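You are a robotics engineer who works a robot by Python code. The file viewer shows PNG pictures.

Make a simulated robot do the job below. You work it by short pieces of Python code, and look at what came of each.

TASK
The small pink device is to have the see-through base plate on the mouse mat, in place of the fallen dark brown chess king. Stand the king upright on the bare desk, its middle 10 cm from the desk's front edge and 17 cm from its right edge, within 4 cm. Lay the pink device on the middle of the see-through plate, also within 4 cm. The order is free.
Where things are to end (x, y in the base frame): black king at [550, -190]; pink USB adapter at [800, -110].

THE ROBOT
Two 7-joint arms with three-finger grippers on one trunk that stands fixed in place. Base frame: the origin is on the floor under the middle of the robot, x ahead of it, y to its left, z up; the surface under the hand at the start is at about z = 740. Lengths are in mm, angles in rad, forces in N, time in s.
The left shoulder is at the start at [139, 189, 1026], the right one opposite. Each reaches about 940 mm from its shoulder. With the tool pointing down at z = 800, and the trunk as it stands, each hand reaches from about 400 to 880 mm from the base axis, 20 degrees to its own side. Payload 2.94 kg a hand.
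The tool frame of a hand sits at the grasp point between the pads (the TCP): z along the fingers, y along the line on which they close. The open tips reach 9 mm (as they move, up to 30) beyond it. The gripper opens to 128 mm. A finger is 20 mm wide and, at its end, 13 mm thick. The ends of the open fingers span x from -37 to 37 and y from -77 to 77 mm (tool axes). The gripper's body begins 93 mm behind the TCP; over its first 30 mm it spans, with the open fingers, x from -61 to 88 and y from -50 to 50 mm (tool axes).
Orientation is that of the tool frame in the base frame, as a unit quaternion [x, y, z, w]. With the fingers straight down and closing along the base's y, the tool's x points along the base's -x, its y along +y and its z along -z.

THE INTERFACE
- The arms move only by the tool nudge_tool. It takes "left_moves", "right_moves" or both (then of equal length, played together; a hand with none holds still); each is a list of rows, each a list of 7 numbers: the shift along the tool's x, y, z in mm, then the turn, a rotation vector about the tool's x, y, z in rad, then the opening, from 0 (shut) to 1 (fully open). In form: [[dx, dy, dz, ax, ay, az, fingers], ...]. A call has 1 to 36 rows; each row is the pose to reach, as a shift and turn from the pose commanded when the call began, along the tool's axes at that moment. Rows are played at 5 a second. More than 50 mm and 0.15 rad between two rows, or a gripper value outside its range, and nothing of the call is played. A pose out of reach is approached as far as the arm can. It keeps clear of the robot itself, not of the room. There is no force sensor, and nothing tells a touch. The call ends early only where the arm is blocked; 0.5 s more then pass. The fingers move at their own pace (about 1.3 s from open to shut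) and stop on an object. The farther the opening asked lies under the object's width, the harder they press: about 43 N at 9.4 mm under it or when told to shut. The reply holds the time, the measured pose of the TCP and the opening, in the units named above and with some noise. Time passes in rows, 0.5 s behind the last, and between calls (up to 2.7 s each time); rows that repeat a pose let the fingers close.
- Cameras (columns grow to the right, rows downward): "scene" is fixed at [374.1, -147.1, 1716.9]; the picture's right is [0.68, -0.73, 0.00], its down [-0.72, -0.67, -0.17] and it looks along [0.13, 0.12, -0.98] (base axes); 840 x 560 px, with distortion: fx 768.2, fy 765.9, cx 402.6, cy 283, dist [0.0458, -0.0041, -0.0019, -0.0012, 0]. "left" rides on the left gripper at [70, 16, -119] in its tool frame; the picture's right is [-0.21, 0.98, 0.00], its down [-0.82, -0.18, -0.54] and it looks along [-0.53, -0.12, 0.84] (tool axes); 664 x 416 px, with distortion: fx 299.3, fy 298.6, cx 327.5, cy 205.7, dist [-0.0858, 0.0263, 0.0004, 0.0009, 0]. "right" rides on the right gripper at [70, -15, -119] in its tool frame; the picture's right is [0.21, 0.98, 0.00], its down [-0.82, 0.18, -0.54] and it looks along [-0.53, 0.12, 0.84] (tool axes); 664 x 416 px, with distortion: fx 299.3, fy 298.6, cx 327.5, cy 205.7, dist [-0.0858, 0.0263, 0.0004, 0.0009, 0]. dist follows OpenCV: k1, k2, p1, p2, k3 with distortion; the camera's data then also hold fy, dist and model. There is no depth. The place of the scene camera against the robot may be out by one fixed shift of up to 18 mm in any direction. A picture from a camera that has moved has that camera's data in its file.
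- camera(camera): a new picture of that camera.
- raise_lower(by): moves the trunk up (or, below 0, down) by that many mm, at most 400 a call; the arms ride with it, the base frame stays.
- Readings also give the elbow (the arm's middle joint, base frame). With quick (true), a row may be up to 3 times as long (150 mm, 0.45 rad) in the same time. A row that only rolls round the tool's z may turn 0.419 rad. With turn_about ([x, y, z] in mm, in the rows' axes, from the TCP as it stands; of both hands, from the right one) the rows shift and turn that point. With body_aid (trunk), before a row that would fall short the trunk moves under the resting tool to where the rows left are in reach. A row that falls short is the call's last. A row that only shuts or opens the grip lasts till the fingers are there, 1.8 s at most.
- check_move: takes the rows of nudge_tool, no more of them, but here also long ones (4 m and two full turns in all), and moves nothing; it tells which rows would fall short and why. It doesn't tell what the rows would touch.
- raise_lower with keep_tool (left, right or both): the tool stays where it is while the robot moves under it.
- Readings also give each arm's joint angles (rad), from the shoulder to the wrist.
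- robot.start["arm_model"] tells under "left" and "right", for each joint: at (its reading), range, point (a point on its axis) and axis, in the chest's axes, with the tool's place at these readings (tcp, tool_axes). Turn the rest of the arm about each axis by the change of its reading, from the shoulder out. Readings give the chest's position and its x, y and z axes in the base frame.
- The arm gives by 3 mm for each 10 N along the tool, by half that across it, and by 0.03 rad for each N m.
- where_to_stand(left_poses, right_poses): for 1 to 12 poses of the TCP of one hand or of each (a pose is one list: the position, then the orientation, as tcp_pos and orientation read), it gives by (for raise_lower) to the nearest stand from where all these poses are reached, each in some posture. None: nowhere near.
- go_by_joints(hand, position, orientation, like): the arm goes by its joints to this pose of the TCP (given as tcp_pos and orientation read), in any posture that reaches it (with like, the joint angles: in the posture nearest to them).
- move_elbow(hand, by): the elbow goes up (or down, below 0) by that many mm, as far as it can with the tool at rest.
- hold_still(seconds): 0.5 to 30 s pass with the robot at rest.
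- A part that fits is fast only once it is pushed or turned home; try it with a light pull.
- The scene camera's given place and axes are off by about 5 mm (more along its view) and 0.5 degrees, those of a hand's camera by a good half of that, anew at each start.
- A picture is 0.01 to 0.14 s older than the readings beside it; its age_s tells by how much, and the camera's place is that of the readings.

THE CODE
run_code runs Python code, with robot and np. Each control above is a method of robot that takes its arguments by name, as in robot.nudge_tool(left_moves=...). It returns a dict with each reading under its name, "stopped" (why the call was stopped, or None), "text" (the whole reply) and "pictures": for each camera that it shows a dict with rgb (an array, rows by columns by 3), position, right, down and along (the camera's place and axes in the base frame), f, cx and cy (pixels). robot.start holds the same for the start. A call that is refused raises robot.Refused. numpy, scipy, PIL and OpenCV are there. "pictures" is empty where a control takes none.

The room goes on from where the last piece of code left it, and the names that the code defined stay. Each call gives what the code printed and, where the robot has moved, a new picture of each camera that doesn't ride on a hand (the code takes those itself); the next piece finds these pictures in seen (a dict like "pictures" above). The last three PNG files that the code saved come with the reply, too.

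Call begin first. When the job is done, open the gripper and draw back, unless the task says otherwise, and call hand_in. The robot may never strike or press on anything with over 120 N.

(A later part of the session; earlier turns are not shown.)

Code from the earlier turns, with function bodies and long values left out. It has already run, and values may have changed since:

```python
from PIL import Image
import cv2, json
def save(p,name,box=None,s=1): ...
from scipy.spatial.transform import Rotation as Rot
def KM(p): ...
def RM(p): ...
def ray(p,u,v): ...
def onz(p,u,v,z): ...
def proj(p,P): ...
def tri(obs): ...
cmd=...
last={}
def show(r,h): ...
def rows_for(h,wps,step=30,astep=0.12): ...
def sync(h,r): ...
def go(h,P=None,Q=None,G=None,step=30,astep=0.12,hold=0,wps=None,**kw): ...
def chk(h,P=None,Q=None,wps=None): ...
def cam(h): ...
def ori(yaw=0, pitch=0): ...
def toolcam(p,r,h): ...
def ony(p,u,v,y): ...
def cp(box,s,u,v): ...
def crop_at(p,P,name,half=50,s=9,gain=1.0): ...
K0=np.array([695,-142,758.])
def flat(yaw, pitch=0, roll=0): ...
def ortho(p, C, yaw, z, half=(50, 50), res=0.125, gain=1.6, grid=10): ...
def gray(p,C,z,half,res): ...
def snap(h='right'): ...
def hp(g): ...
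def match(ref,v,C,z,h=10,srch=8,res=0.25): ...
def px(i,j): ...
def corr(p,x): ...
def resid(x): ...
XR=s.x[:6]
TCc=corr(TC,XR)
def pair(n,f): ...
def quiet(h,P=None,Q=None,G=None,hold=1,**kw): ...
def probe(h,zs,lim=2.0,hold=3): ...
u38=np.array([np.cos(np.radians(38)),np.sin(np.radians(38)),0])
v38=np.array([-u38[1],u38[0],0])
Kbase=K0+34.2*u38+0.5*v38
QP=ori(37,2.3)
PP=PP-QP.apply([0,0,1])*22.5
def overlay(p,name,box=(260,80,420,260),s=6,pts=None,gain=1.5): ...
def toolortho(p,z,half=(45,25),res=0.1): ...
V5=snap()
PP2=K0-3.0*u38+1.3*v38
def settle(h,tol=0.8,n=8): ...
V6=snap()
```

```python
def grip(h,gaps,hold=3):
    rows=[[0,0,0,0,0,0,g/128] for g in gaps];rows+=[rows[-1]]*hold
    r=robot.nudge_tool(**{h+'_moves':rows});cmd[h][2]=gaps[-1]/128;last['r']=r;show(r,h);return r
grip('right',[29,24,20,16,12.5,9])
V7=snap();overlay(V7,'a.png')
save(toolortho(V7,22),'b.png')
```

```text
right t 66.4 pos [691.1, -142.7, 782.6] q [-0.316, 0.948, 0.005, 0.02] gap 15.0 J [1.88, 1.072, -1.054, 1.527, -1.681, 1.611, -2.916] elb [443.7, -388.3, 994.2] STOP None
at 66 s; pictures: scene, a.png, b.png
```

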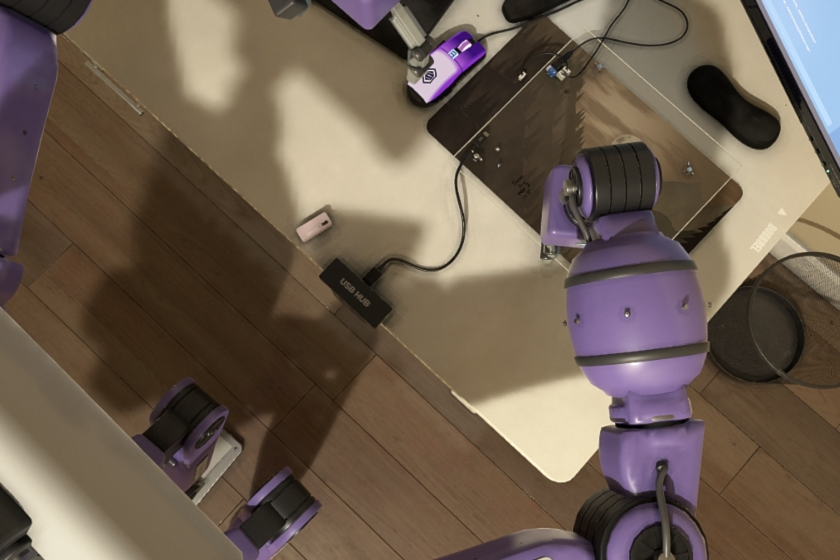

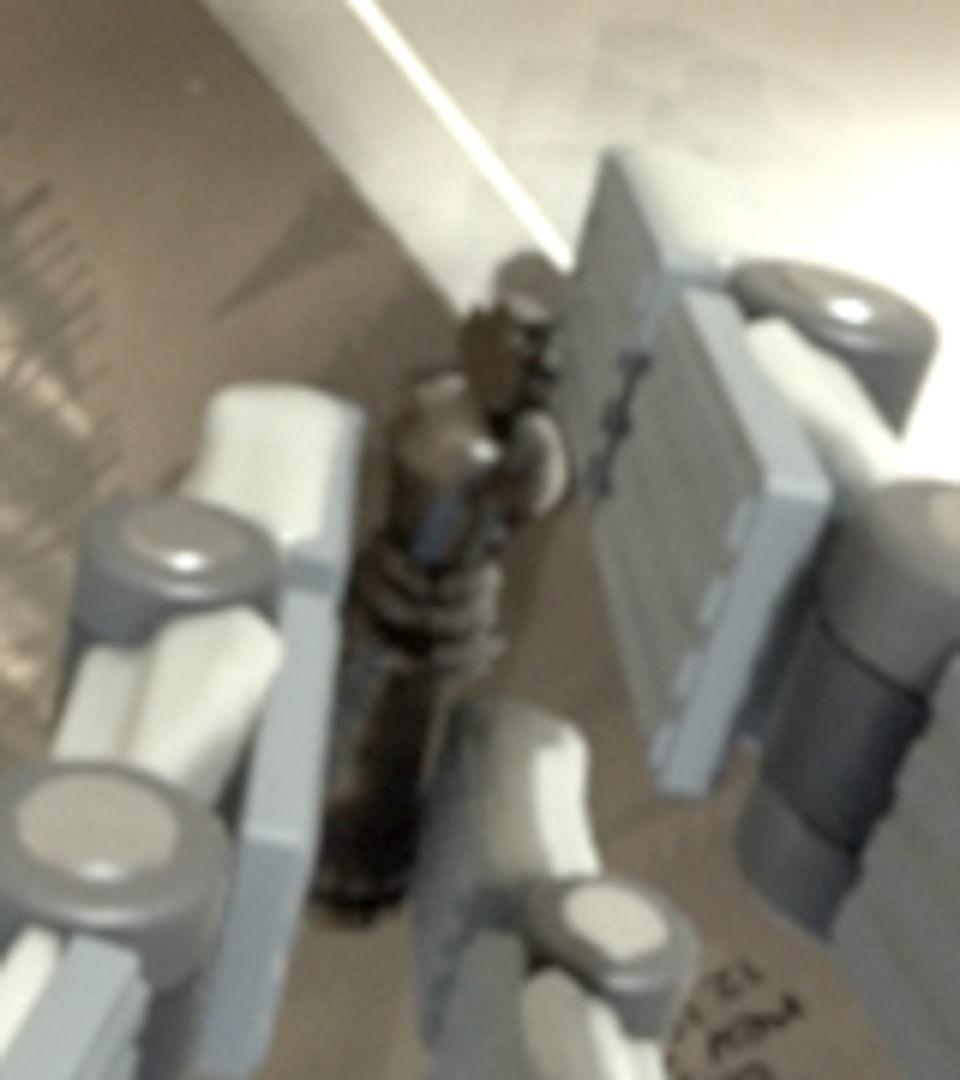

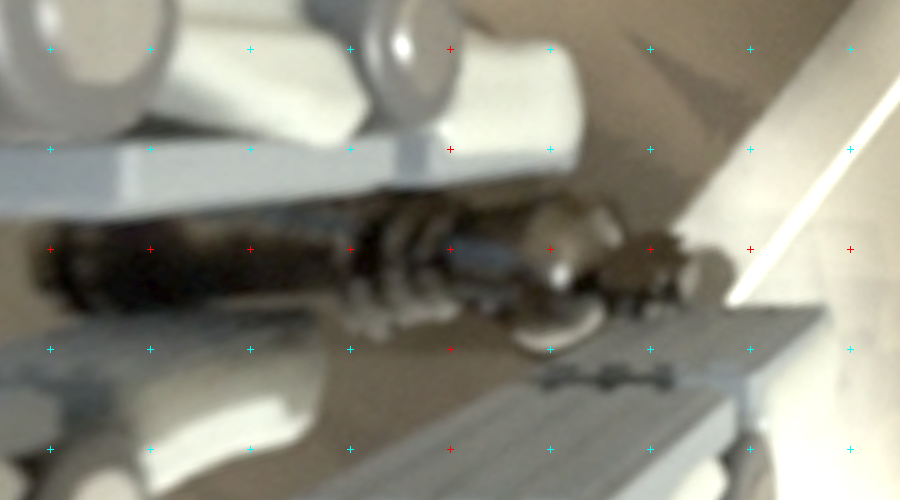

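```python
go('right',PP2+[0,0,20],step=5,hold=3)
V8=snap();overlay(V8,'a.png',gain=2)
save(toolortho(V8,22),'b.png')
L2=cam('left');crop_at(L2,cmd['right'][0]+[0,0,-15],'c.png',50,9,1.5)
```

```text
right t 67.9 pos [692.4, -143.6, 802.6] q [-0.316, 0.948, 0.005, 0.02] gap 15.0 J [1.906, 1.079, -1.044, 1.529, -1.663, 1.642, -2.915] elb [446.3, -387.4, 1005.9] STOP None
   err [ 0.564 -0.777 -0.4  ] [-0.002 -0.003 -0.002]
c.png (53, 137, 153, 237)
at 68 s; pictures: scene, a.png, b.png, c.png
```

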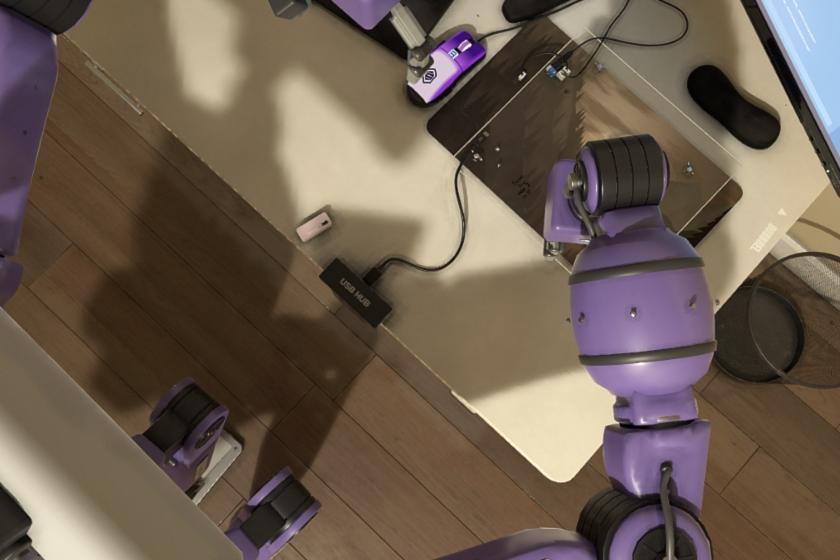

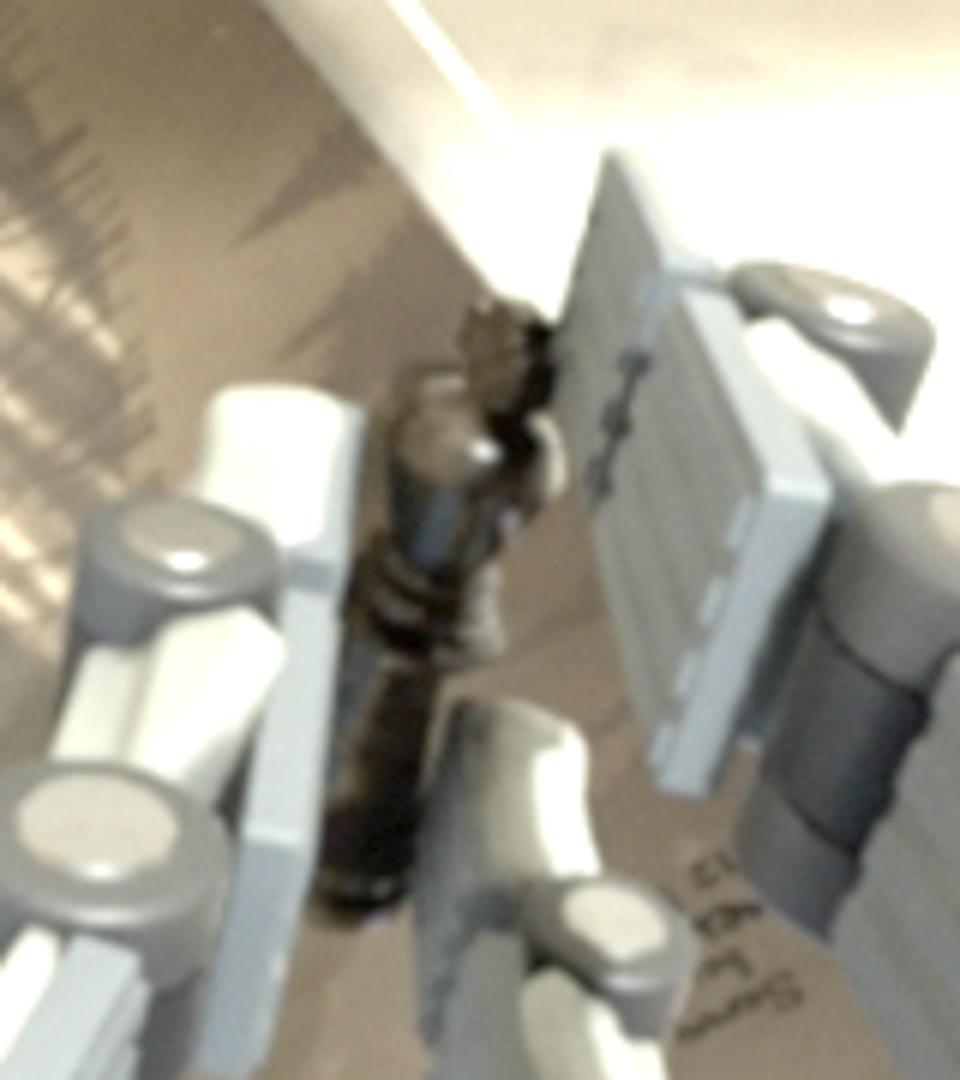

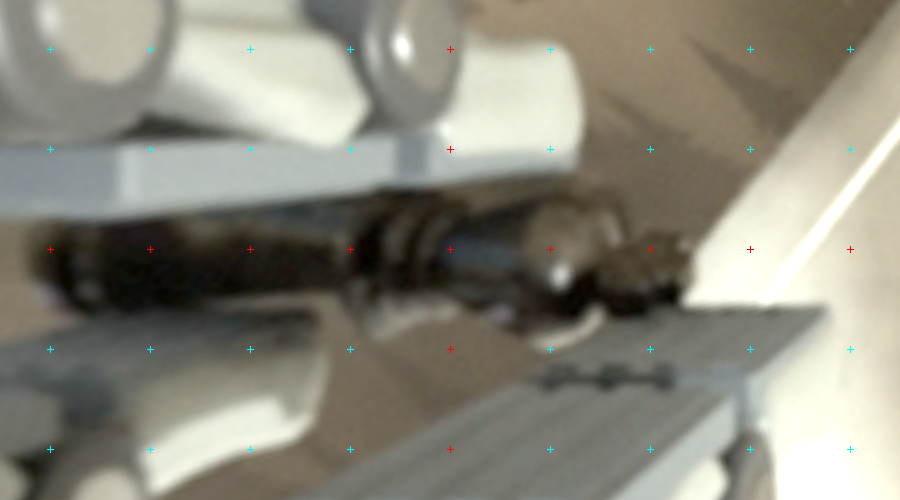

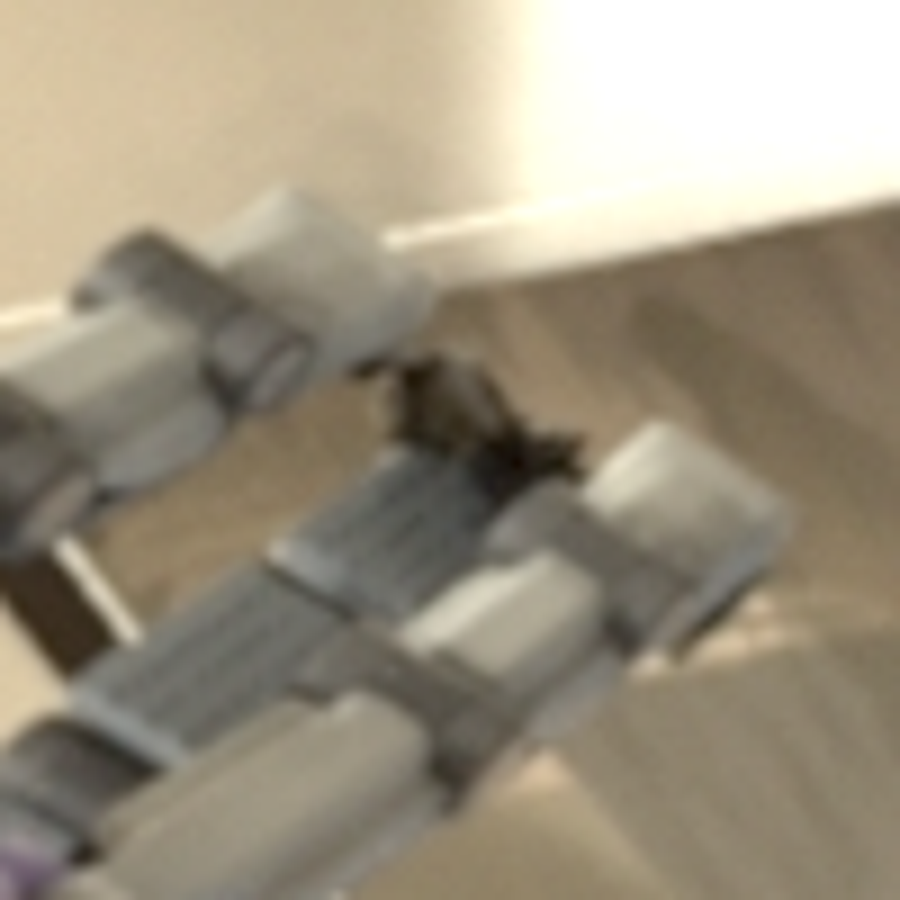

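```python
W=[([690,-145,825],None,None),([600,-190,835],ori(-30),None),([570,-190,835],ori(-110),None),([560,-190,835],ori(-180),None),([540,-190,835],flat(0,45),None),([527,-190,835],flat(0,0),None),([527,-190,779],flat(0,0),None)]
rows,_=rows_for('right',W,100,0.3);print(len(rows))
print(robot.check_move(right_moves=rows)['text'])
go('right',wps=W[:2],step=15,astep=0.1,hold=1)
go('right',wps=W[2:4],step=15,astep=0.1,hold=2)
V9=snap();overlay(V9,'a.png',gain=1.2)
```

```text
22
right hand would fall short: row 13, 14, 15, 16, 17, 18, 19, 20, 21, 22 (row 13: joint 7 at its end (1 is at the shoulder); short by 0.0 mm and 2.688 rad; another posture of the arm reaches the last pose; with body_aid the robot looks for a place from which the rows are in reach)
right t 71.3 pos [598.4, -188.9, 835.1] q [0.26, 0.965, -0.002, -0.002] gap 9.0 J [1.852, 1.318, -0.976, 1.876, -1.532, 1.7, -1.618] elb [393.2, -450.6, 1027.1] STOP None
   err [-1.6  1.1  0.1] [-0.003  0.005 -0.003]
right t 77.2 pos [560.0, -191.6, 835.2] q [1.0, -0.001, -0.001, -0.001] gap 9.0 J [1.855, 1.405, -0.988, 2.021, -1.485, 1.662, 1.075] elb [370.9, -468.8, 1040.6] STOP None
   err [ 0.  -1.6  0.2] [ 0.002  0.002 -0.002]
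at 77 s; pictures: scene, a.png
```

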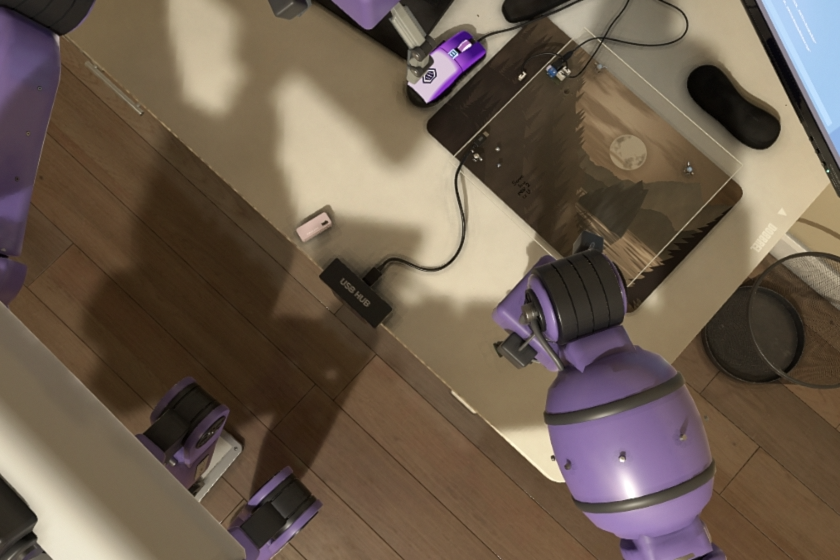

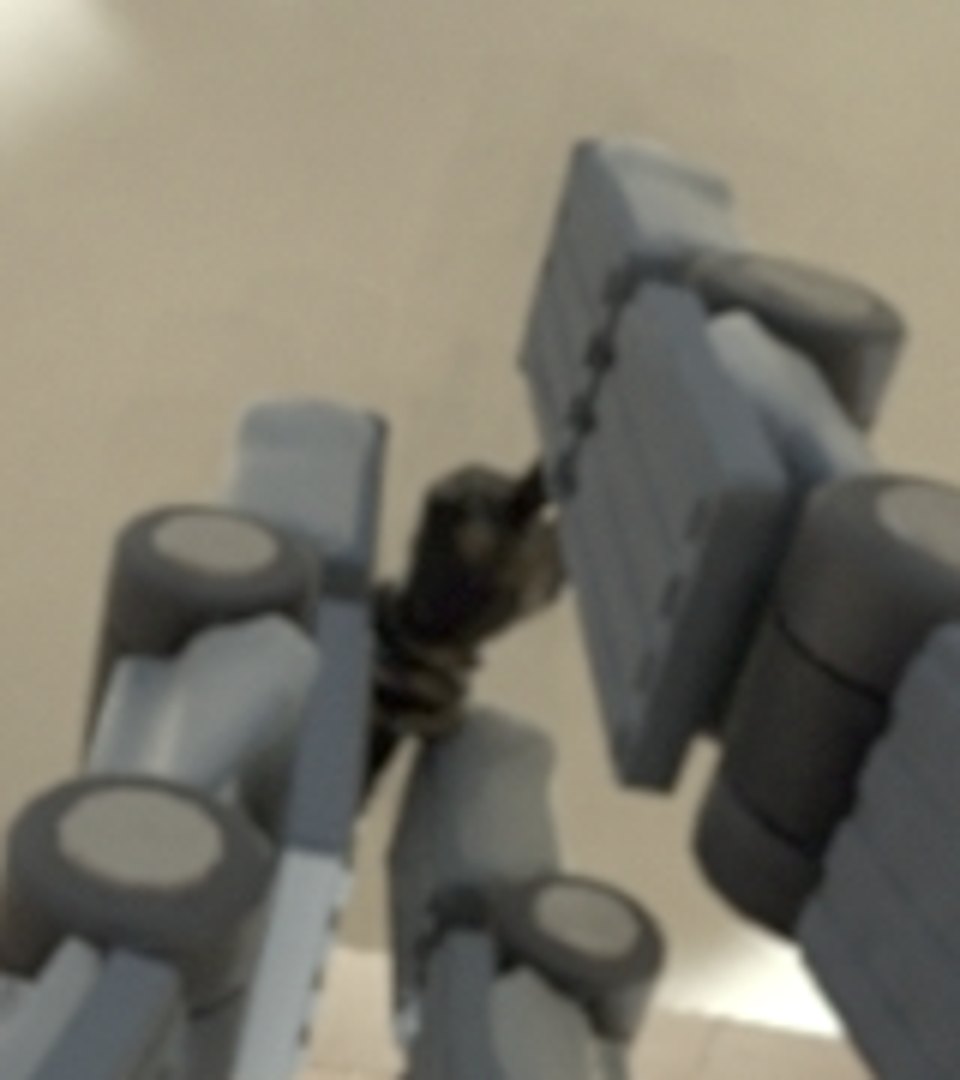

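```python
go('right',[560,-190,785],step=6,hold=2)
V10=snap();overlay(V10,'a.png',gain=1.5)
save(toolortho(V10,22,(55,25)),'b.png')
L2=cam('left');print(proj(L2,cmd['right'][0]));crop_at(L2,cmd['right'][0]+[0,0,-15],'c.png',50,9,1.5)
```

```text
right t 79.5 pos [560.3, -189.5, 785.6] q [1.0, 0.0, -0.001, -0.001] gap 9.0 J [1.749, 1.374, -1.021, 2.021, -1.587, 1.578, 1.068] elb [369.3, -470.8, 1024.2] STOP None
   err [0.3 0.5 0.6] [ 0.002  0.002 -0.   ]
[[-6.51  88.135]]
c.png (-42, 35, 57, 135)
at 80 s; pictures: scene, a.png, b.png, c.png
```

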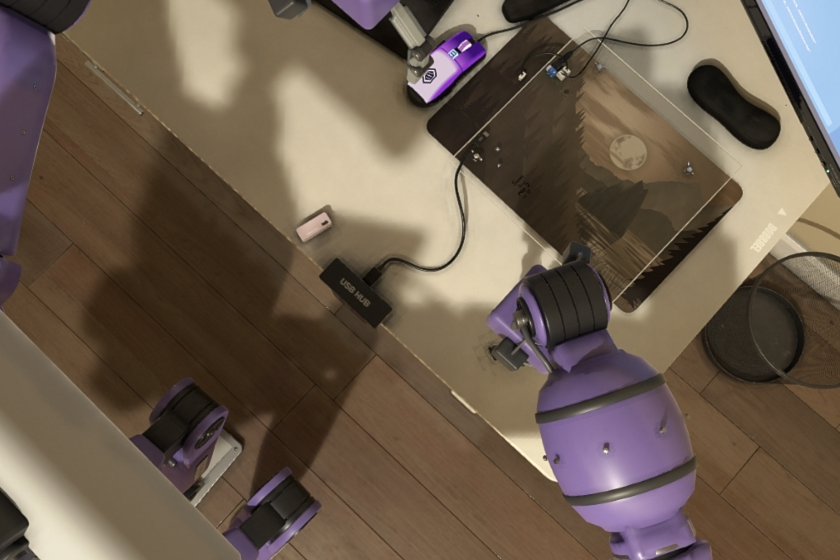

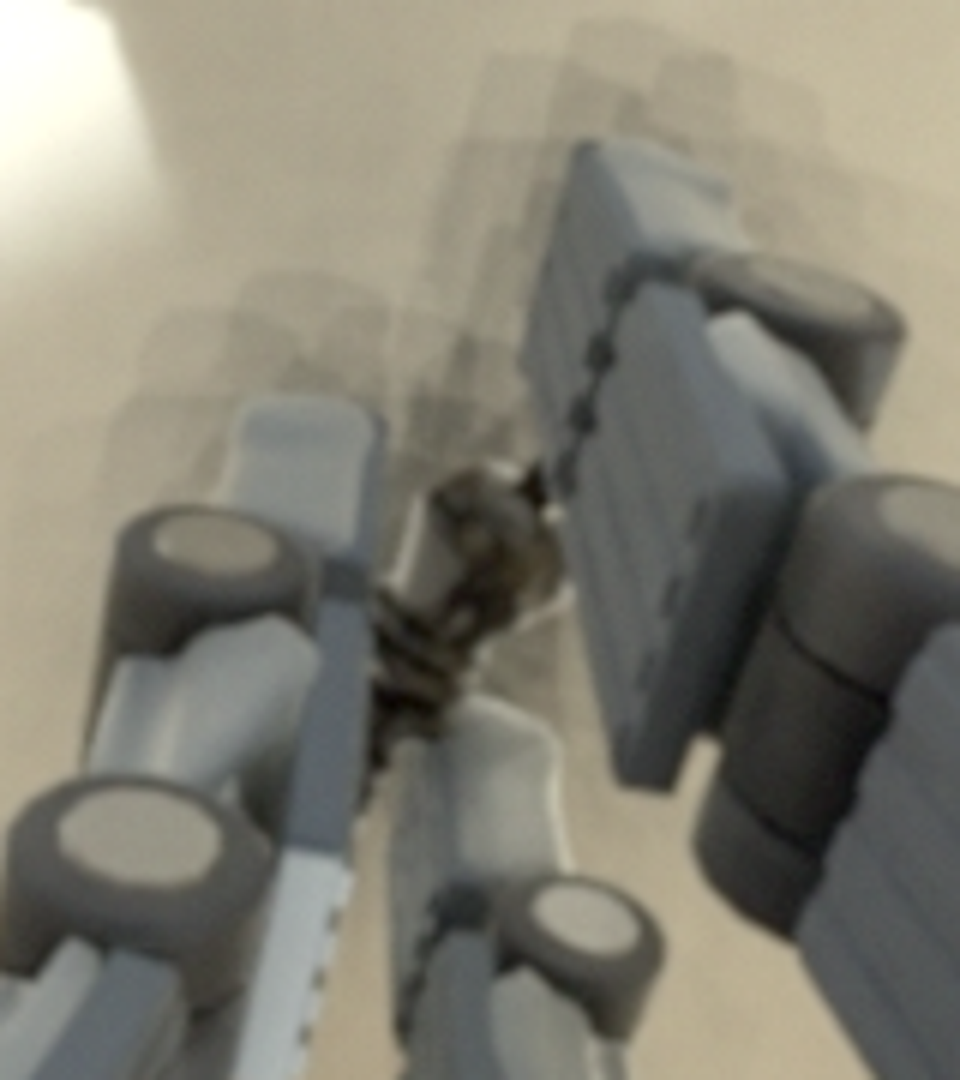

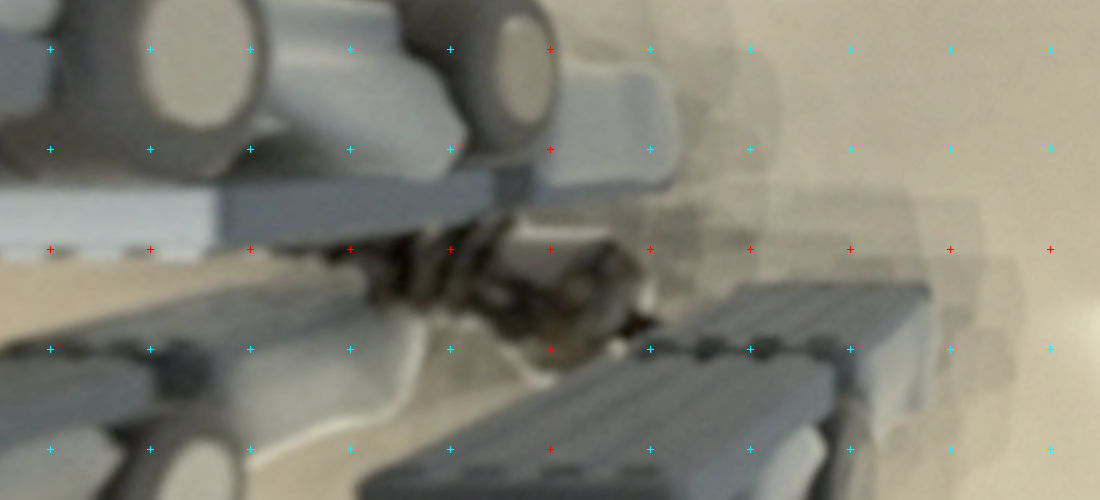

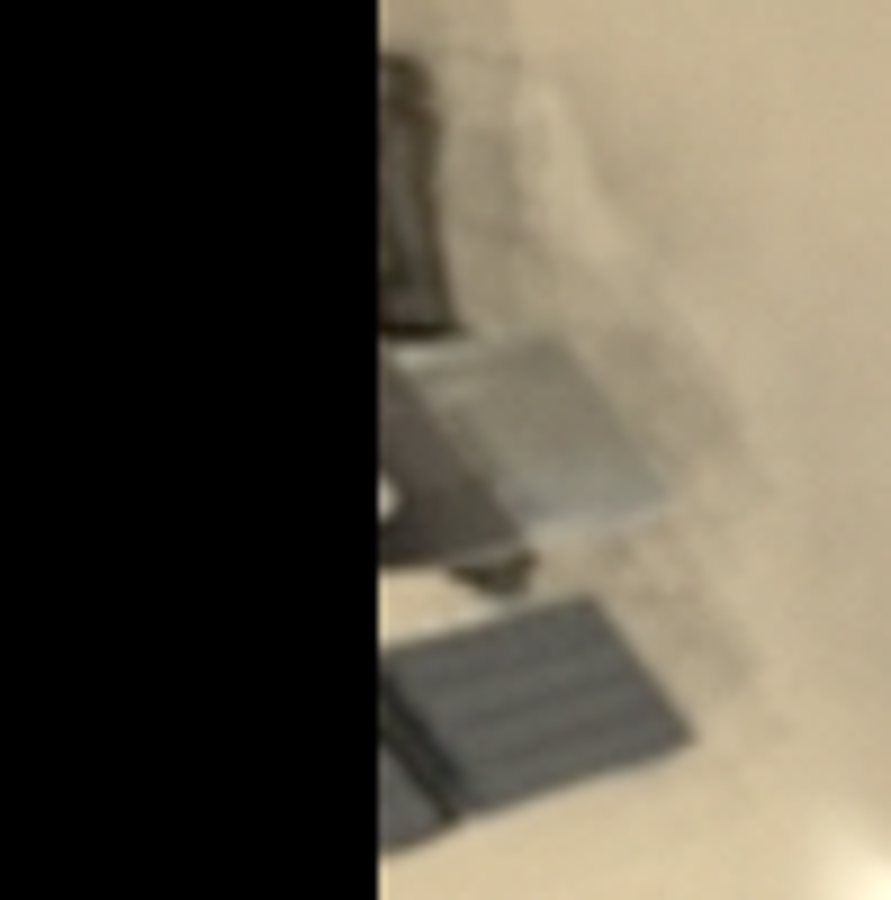

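```python
go('right',[560,-190,775],step=3,hold=3)
grip('right',[5.5],hold=6)
V11=snap();save(np.vstack([toolortho(V10,22,(55,25)),toolortho(V11,22,(55,25))]),'b.png')
WL=[([590,60,900],ori(-60,10),None),([560,-30,830],ori(-90,45),None)]
chk('left',wps=WL)
```

```text
right t 81.0 pos [560.5, -189.8, 774.9] q [1.0, 0.0, -0.001, -0.001] gap 9.0 J [1.735, 1.368, -1.028, 2.018, -1.604, 1.562, 1.065] elb [371.3, -469.2, 1015.2] STOP None
   err [ 0.5  0.2 -0.1] [ 0.002  0.002 -0.   ]
right t 83.0 pos [560.5, -189.8, 774.8] q [1.0, 0.0, -0.001, -0.001] gap 8.8 J [1.735, 1.368, -1.028, 2.018, -1.604, 1.562, 1.065] elb [371.3, -469.2, 1015.2] STOP None
every row is in reach
at 83 s; pictures: scene, b.png
```

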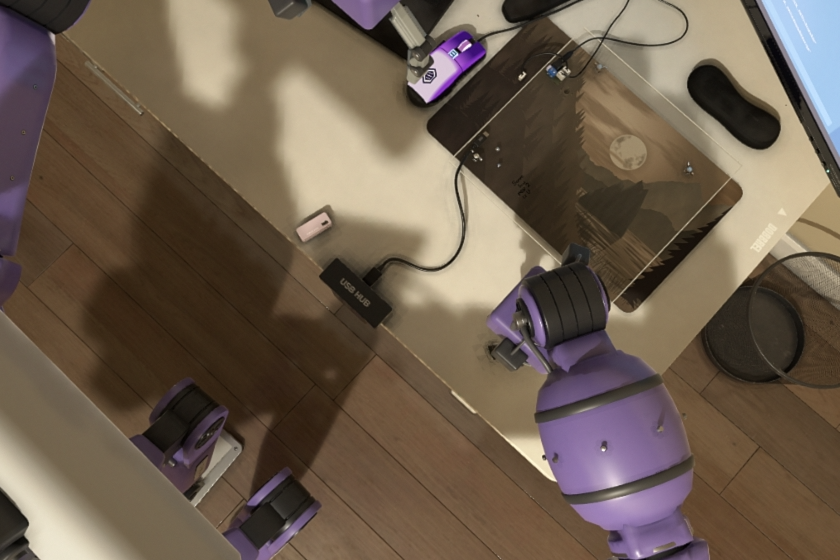

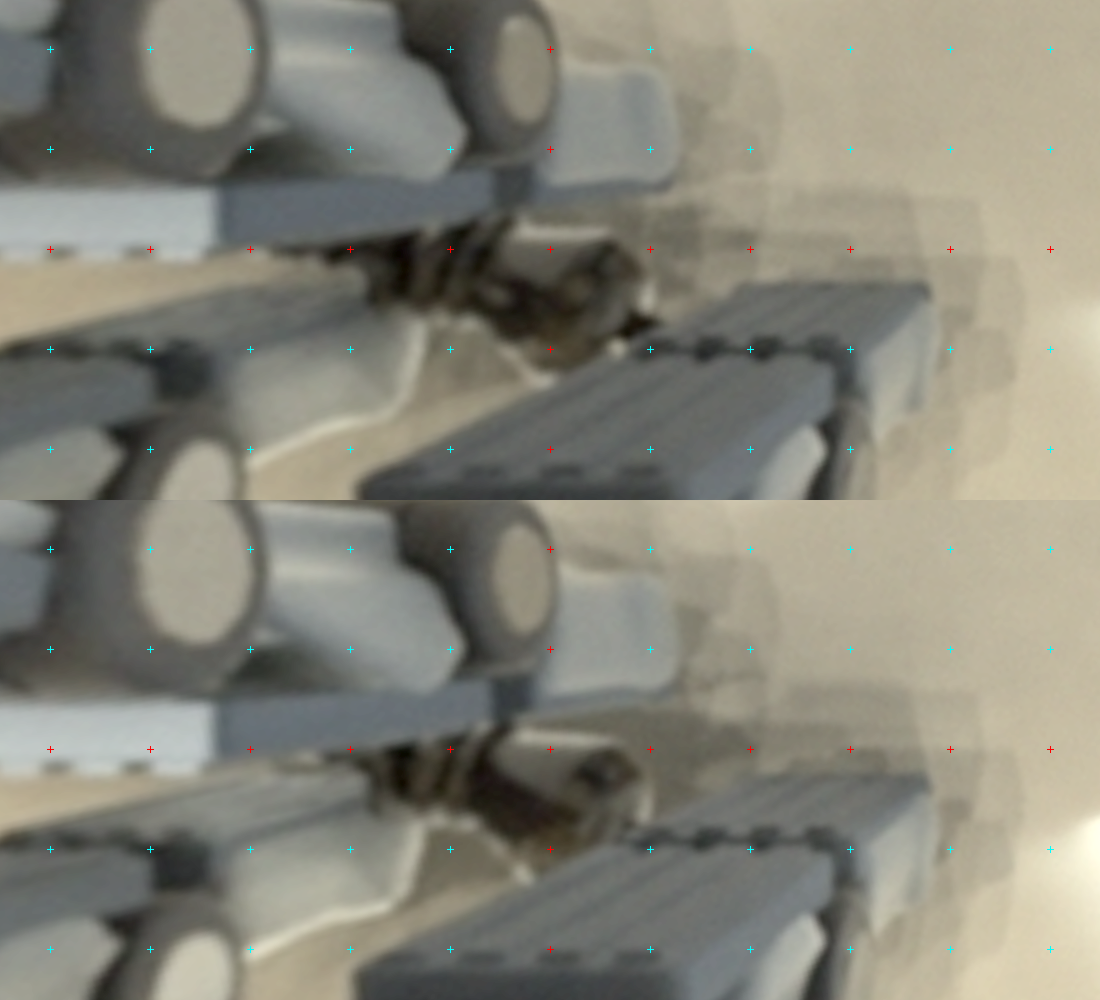

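```python
go('left',wps=WL,step=20,astep=0.1,hold=3)
L3=snap('left');save(L3,'l.png',s=1.5);crop_at(L3,[545,-190,765],'c.png',60,8,1.3)
W=[([555,-190,810],flat(0,80),None),([540,-190,820],flat(0,45),None),([527,-190,830],flat(0,0),None),([527,-190,785],flat(0,0),None)]
chk('right',wps=W)
for roll in (-17,17): print(roll,flat(0,0,roll).apply([np.cos(.3),np.sin(.3),0]))
V12=snap();save(np.vstack([toolortho(V11,22,(55,25)),toolortho(V12,22,(55,25))]),'b.png')
```

```text
left t 87.5 pos [560.8, -30.4, 828.4] q [0.651, 0.655, -0.27, 0.271] gap 127.8 J [1.6, 1.15, -0.813, 2.004, 1.742, -1.028, -0.471] elb [399.2, 429.0, 946.7] STOP None
   err [ 0.8 -0.4 -1.6] [-0.     0.001  0.006]
c.png (266, 114, 386, 234)
right hand would fall short: row 7, 8, 9, 10, 11, 12, 13, 14 (row 7: joint 4 at its end (1 is at the shoulder); short by 4.0 mm and 0.157 rad; another posture of the arm reaches the last pose; with body_aid the robot looks for a place from which the rows are in reach)
-17 [ 0.    -0.003  1.   ]
17 [ 0.    -0.562  0.827]
at 88 s; pictures: scene, l.png, c.png, b.png
```

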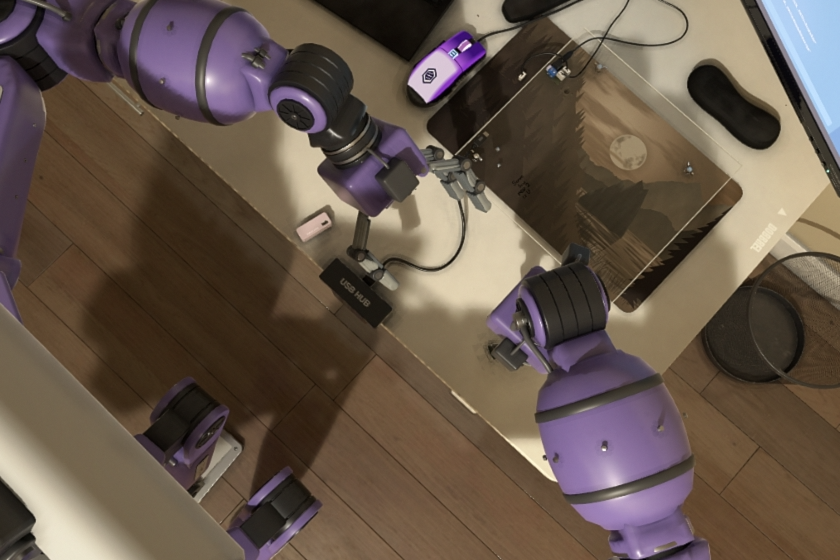

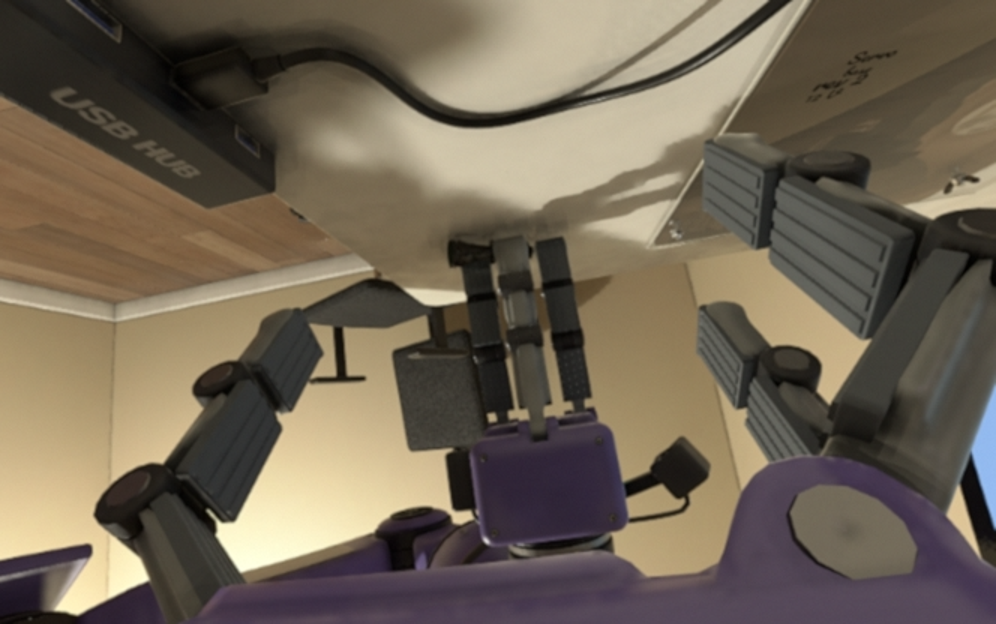

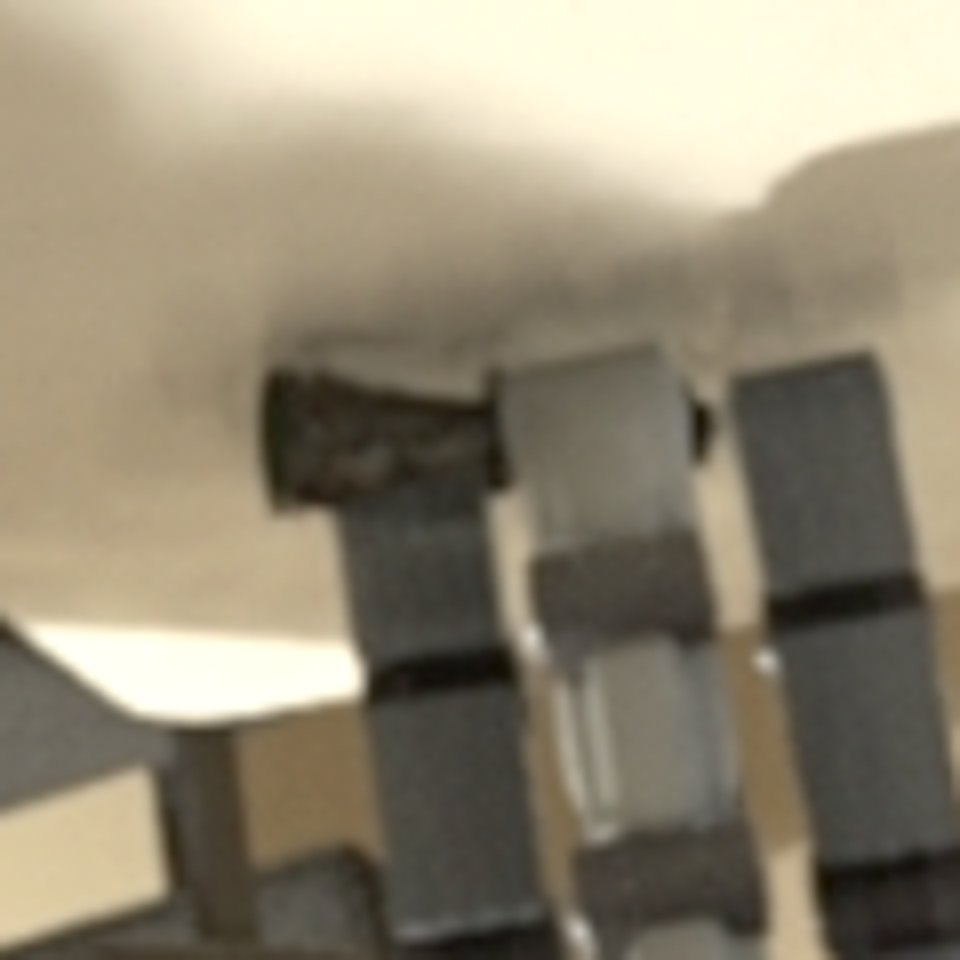

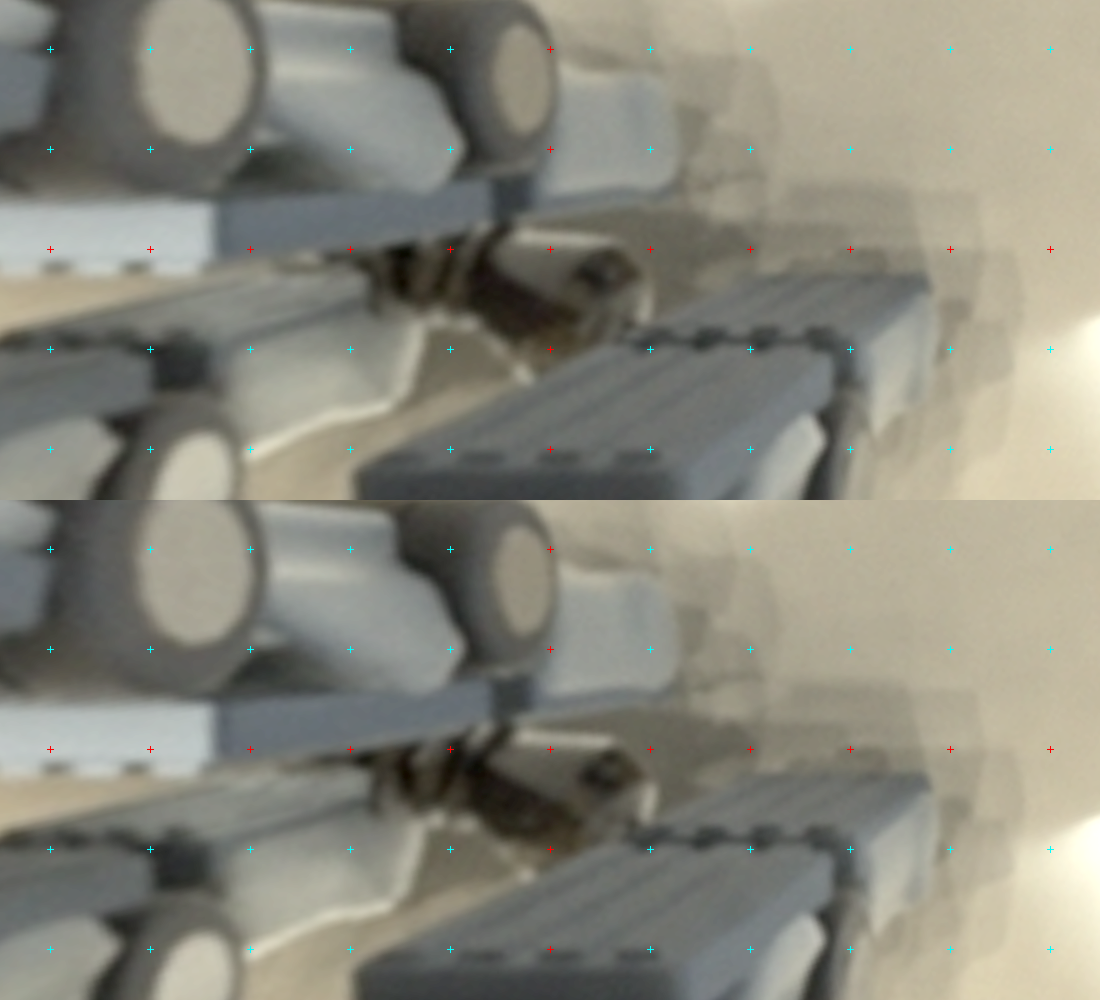

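```python
for X,Z,yw in [(600,830,0),(620,830,0),(640,840,0),(600,830,10),(620,830,15)]:
    W=[([570,-190,810],flat(0,88),None),([X,-190,Z],flat(yw,50),None),([X,-190,Z],flat(yw,20,-10),None),([X-30,-190,Z],flat(yw,0,-17),None),([527,-190,Z-10],flat(yw,0,-17),None),([527,-190,782],flat(yw,0,-17),None)]
    print(X,Z,yw);chk('right',wps=W)
```

```text
600 830 0
right hand would fall short: row 9, 10, 11, 12, 13, 14, 15 (row 9: joint 4, 5 at its end (1 is at the shoulder); short by 1.0 mm and 0.052 rad; another posture of the arm reaches the last pose; with body_aid the robot looks for a place from which the rows are in reach)
620 830 0
right hand would fall short: row 10, 11, 12, 13, 14, 15, 16 (row 10: joint 5 at its end (1 is at the shoulder); short by 1.0 mm and 0.175 rad; another posture of the arm reaches the last pose; with body_aid the robot looks for a place from which the rows are in reach)
640 840 0
right hand would fall short: row 10, 11, 12, 13, 14, 15, 16 (row 10: joint 5 at its end (1 is at the shoulder); short by 1.0 mm and 0.157 rad; another posture of the arm reaches the last pose; with body_aid the robot looks for a place from which the rows are in reach)
600 830 10
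right hand would fall short: row 10, 14 (row 10: joint 4, 5 at its end (1 is at the shoulder); short by 0.0 mm and 0.105 rad; another posture of the arm reaches the last pose; with body_aid the robot looks for a place from which the rows are in reach)
620 830 15
every row is in reach
at 88 s; pictures: scene
```

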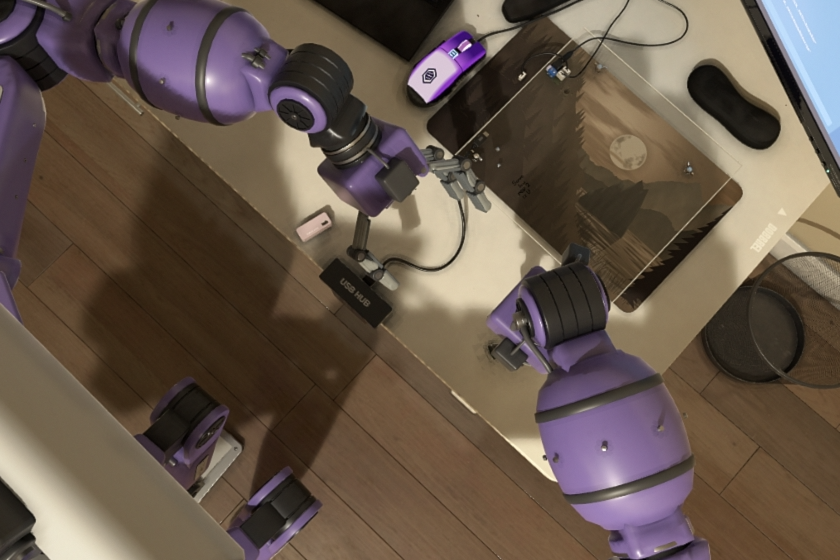

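```python
yw=16
W=[([570,-190,810],flat(0,88),None),([620,-190,830],flat(yw,50),None),([620,-190,830],flat(yw,20,-10),None),([590,-190,830],flat(yw,0,-17),None),([525,-190,820],flat(yw,0,-17),None),([525,-190,782],flat(yw,0,-17),None)]
chk('right',wps=W)
go('right',wps=W[:2],step=8,astep=0.06,hold=2)
V13=snap();save(np.vstack([toolortho(V12,22,(55,25)),toolortho(V13,22,(55,25))]),'b.png')
L3=snap('left');save(L3['rgb'][::-1,::-1],'l.png',s=1.5)
chk('right',wps=W[2:])
```

```text
every row is in reach
right t 91.4 pos [618.1, -191.0, 830.1] q [0.93, 0.13, 0.34, -0.048] gap 8.8 J [1.587, 1.632, -0.951, 2.313, -2.155, 1.028, 1.037] elb [297.0, -518.1, 1048.0] STOP None
   err [-1.9 -1.   0.1] [ 0.002 -0.003 -0.001]
every row is in reach
at 91 s; pictures: scene, b.png, l.png
```

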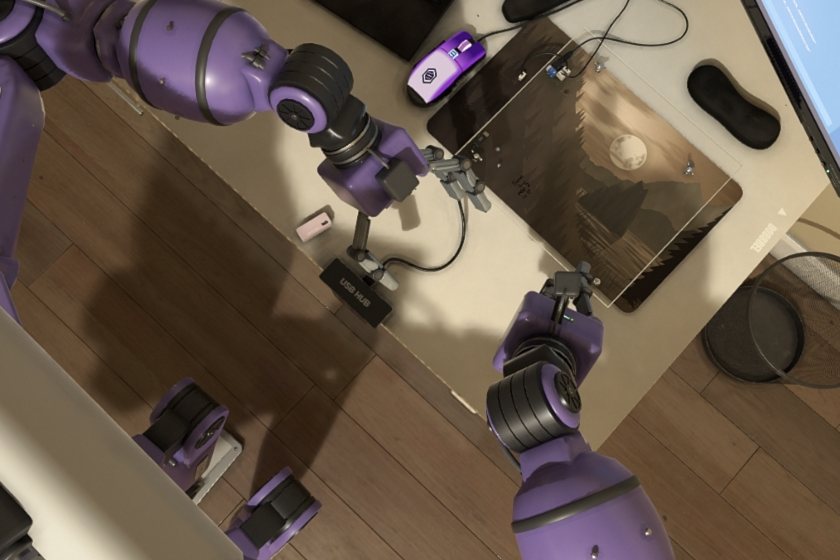

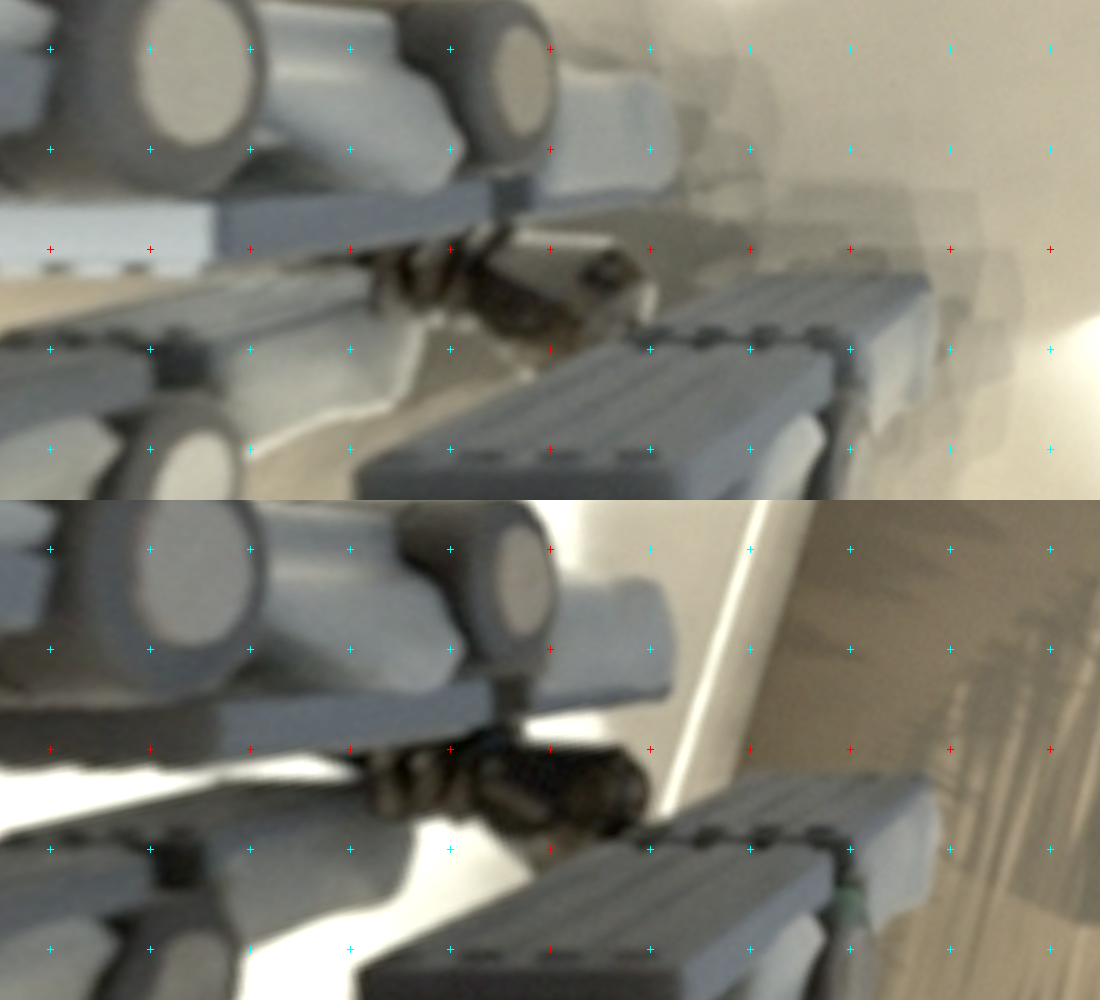

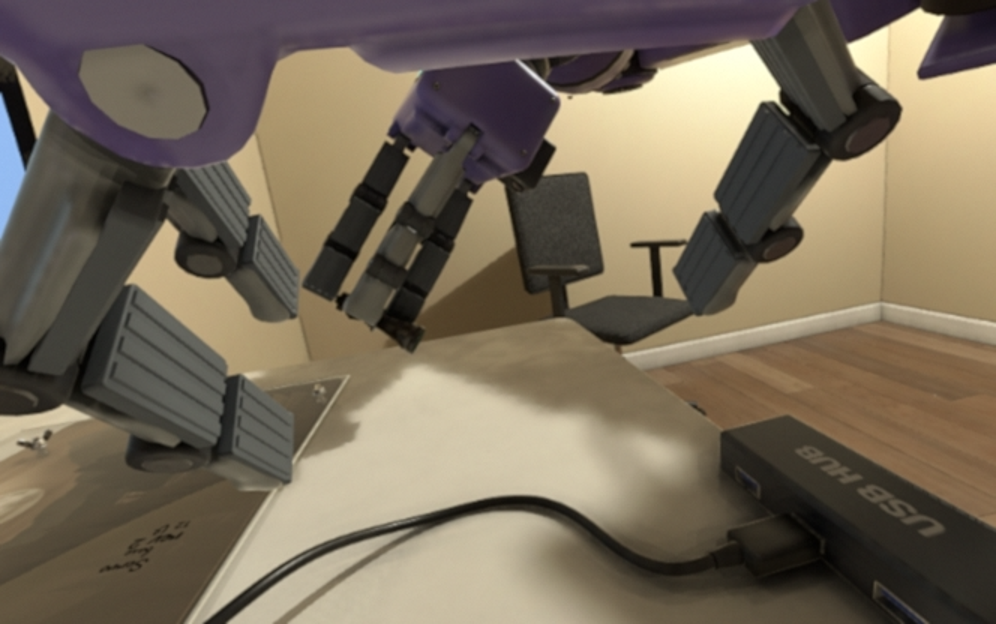

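```python
go('right',wps=W[2:4],step=8,astep=0.06,hold=1)
go('right',wps=W[4:5],step=8,astep=0.06,hold=3)
V14=snap();save(np.vstack([toolortho(V13,22,(55,25)),toolortho(V14,22,(55,25))]),'b.png')
L3=snap('left');save(L3['rgb'][::-1,::-1],'l.png',s=1.5)
def vortho(p,C,yaw,half=(40,50),res=0.1,gain=1.5,grid=10):
    # vertical plane through C; picture's right = yaw direction, up = z
    c,s=np.cos(np.radians(yaw)),np.sin(np.radians(yaw))
    M=np.array([[c,s,0],[0,0,1],[s,-c,0]])
    q=dict(p);q['position']=M@(p['position']-np.array(C))
    for k in('right','down','along'):q[k]=M@p[k]
    return ortho(q,(0,0),0,0,half,res,gain,grid)
def tpt(h,v): 
    r=last['r'];return np.array(r[h+'_tcp_pos'])+Rot.from_quat(r[h+'_orientation']).apply(v)
Kc=tpt('right',[-13.3,0.5,21]);print(Kc)
save(vortho(L3,Kc,180),'c.png')
```

```text
right t 95.2 pos [590.6, -192.8, 830.7] q [0.678, 0.201, 0.707, 0.009] gap 8.8 J [0.407, 0.497, 0.115, 2.388, -2.864, 0.52, -0.082] elb [74.3, -364.7, 692.3] STOP None
   err [ 0.6 -2.8  0.7] [-0.004 -0.001 -0.004]
right t 97.7 pos [525.2, -191.4, 820.5] q [0.678, 0.201, 0.707, 0.008] gap 8.8 J [0.218, 0.311, 0.168, 2.51, -2.639, 0.492, -0.426] elb [-8.2, -309.3, 689.7] STOP None
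   err [ 0.2 -1.4  0.5] [-0.003 -0.001 -0.002]
[ 546.601 -189.894  807.936]
at 98 s; pictures: scene, b.png, l.png, c.png
```

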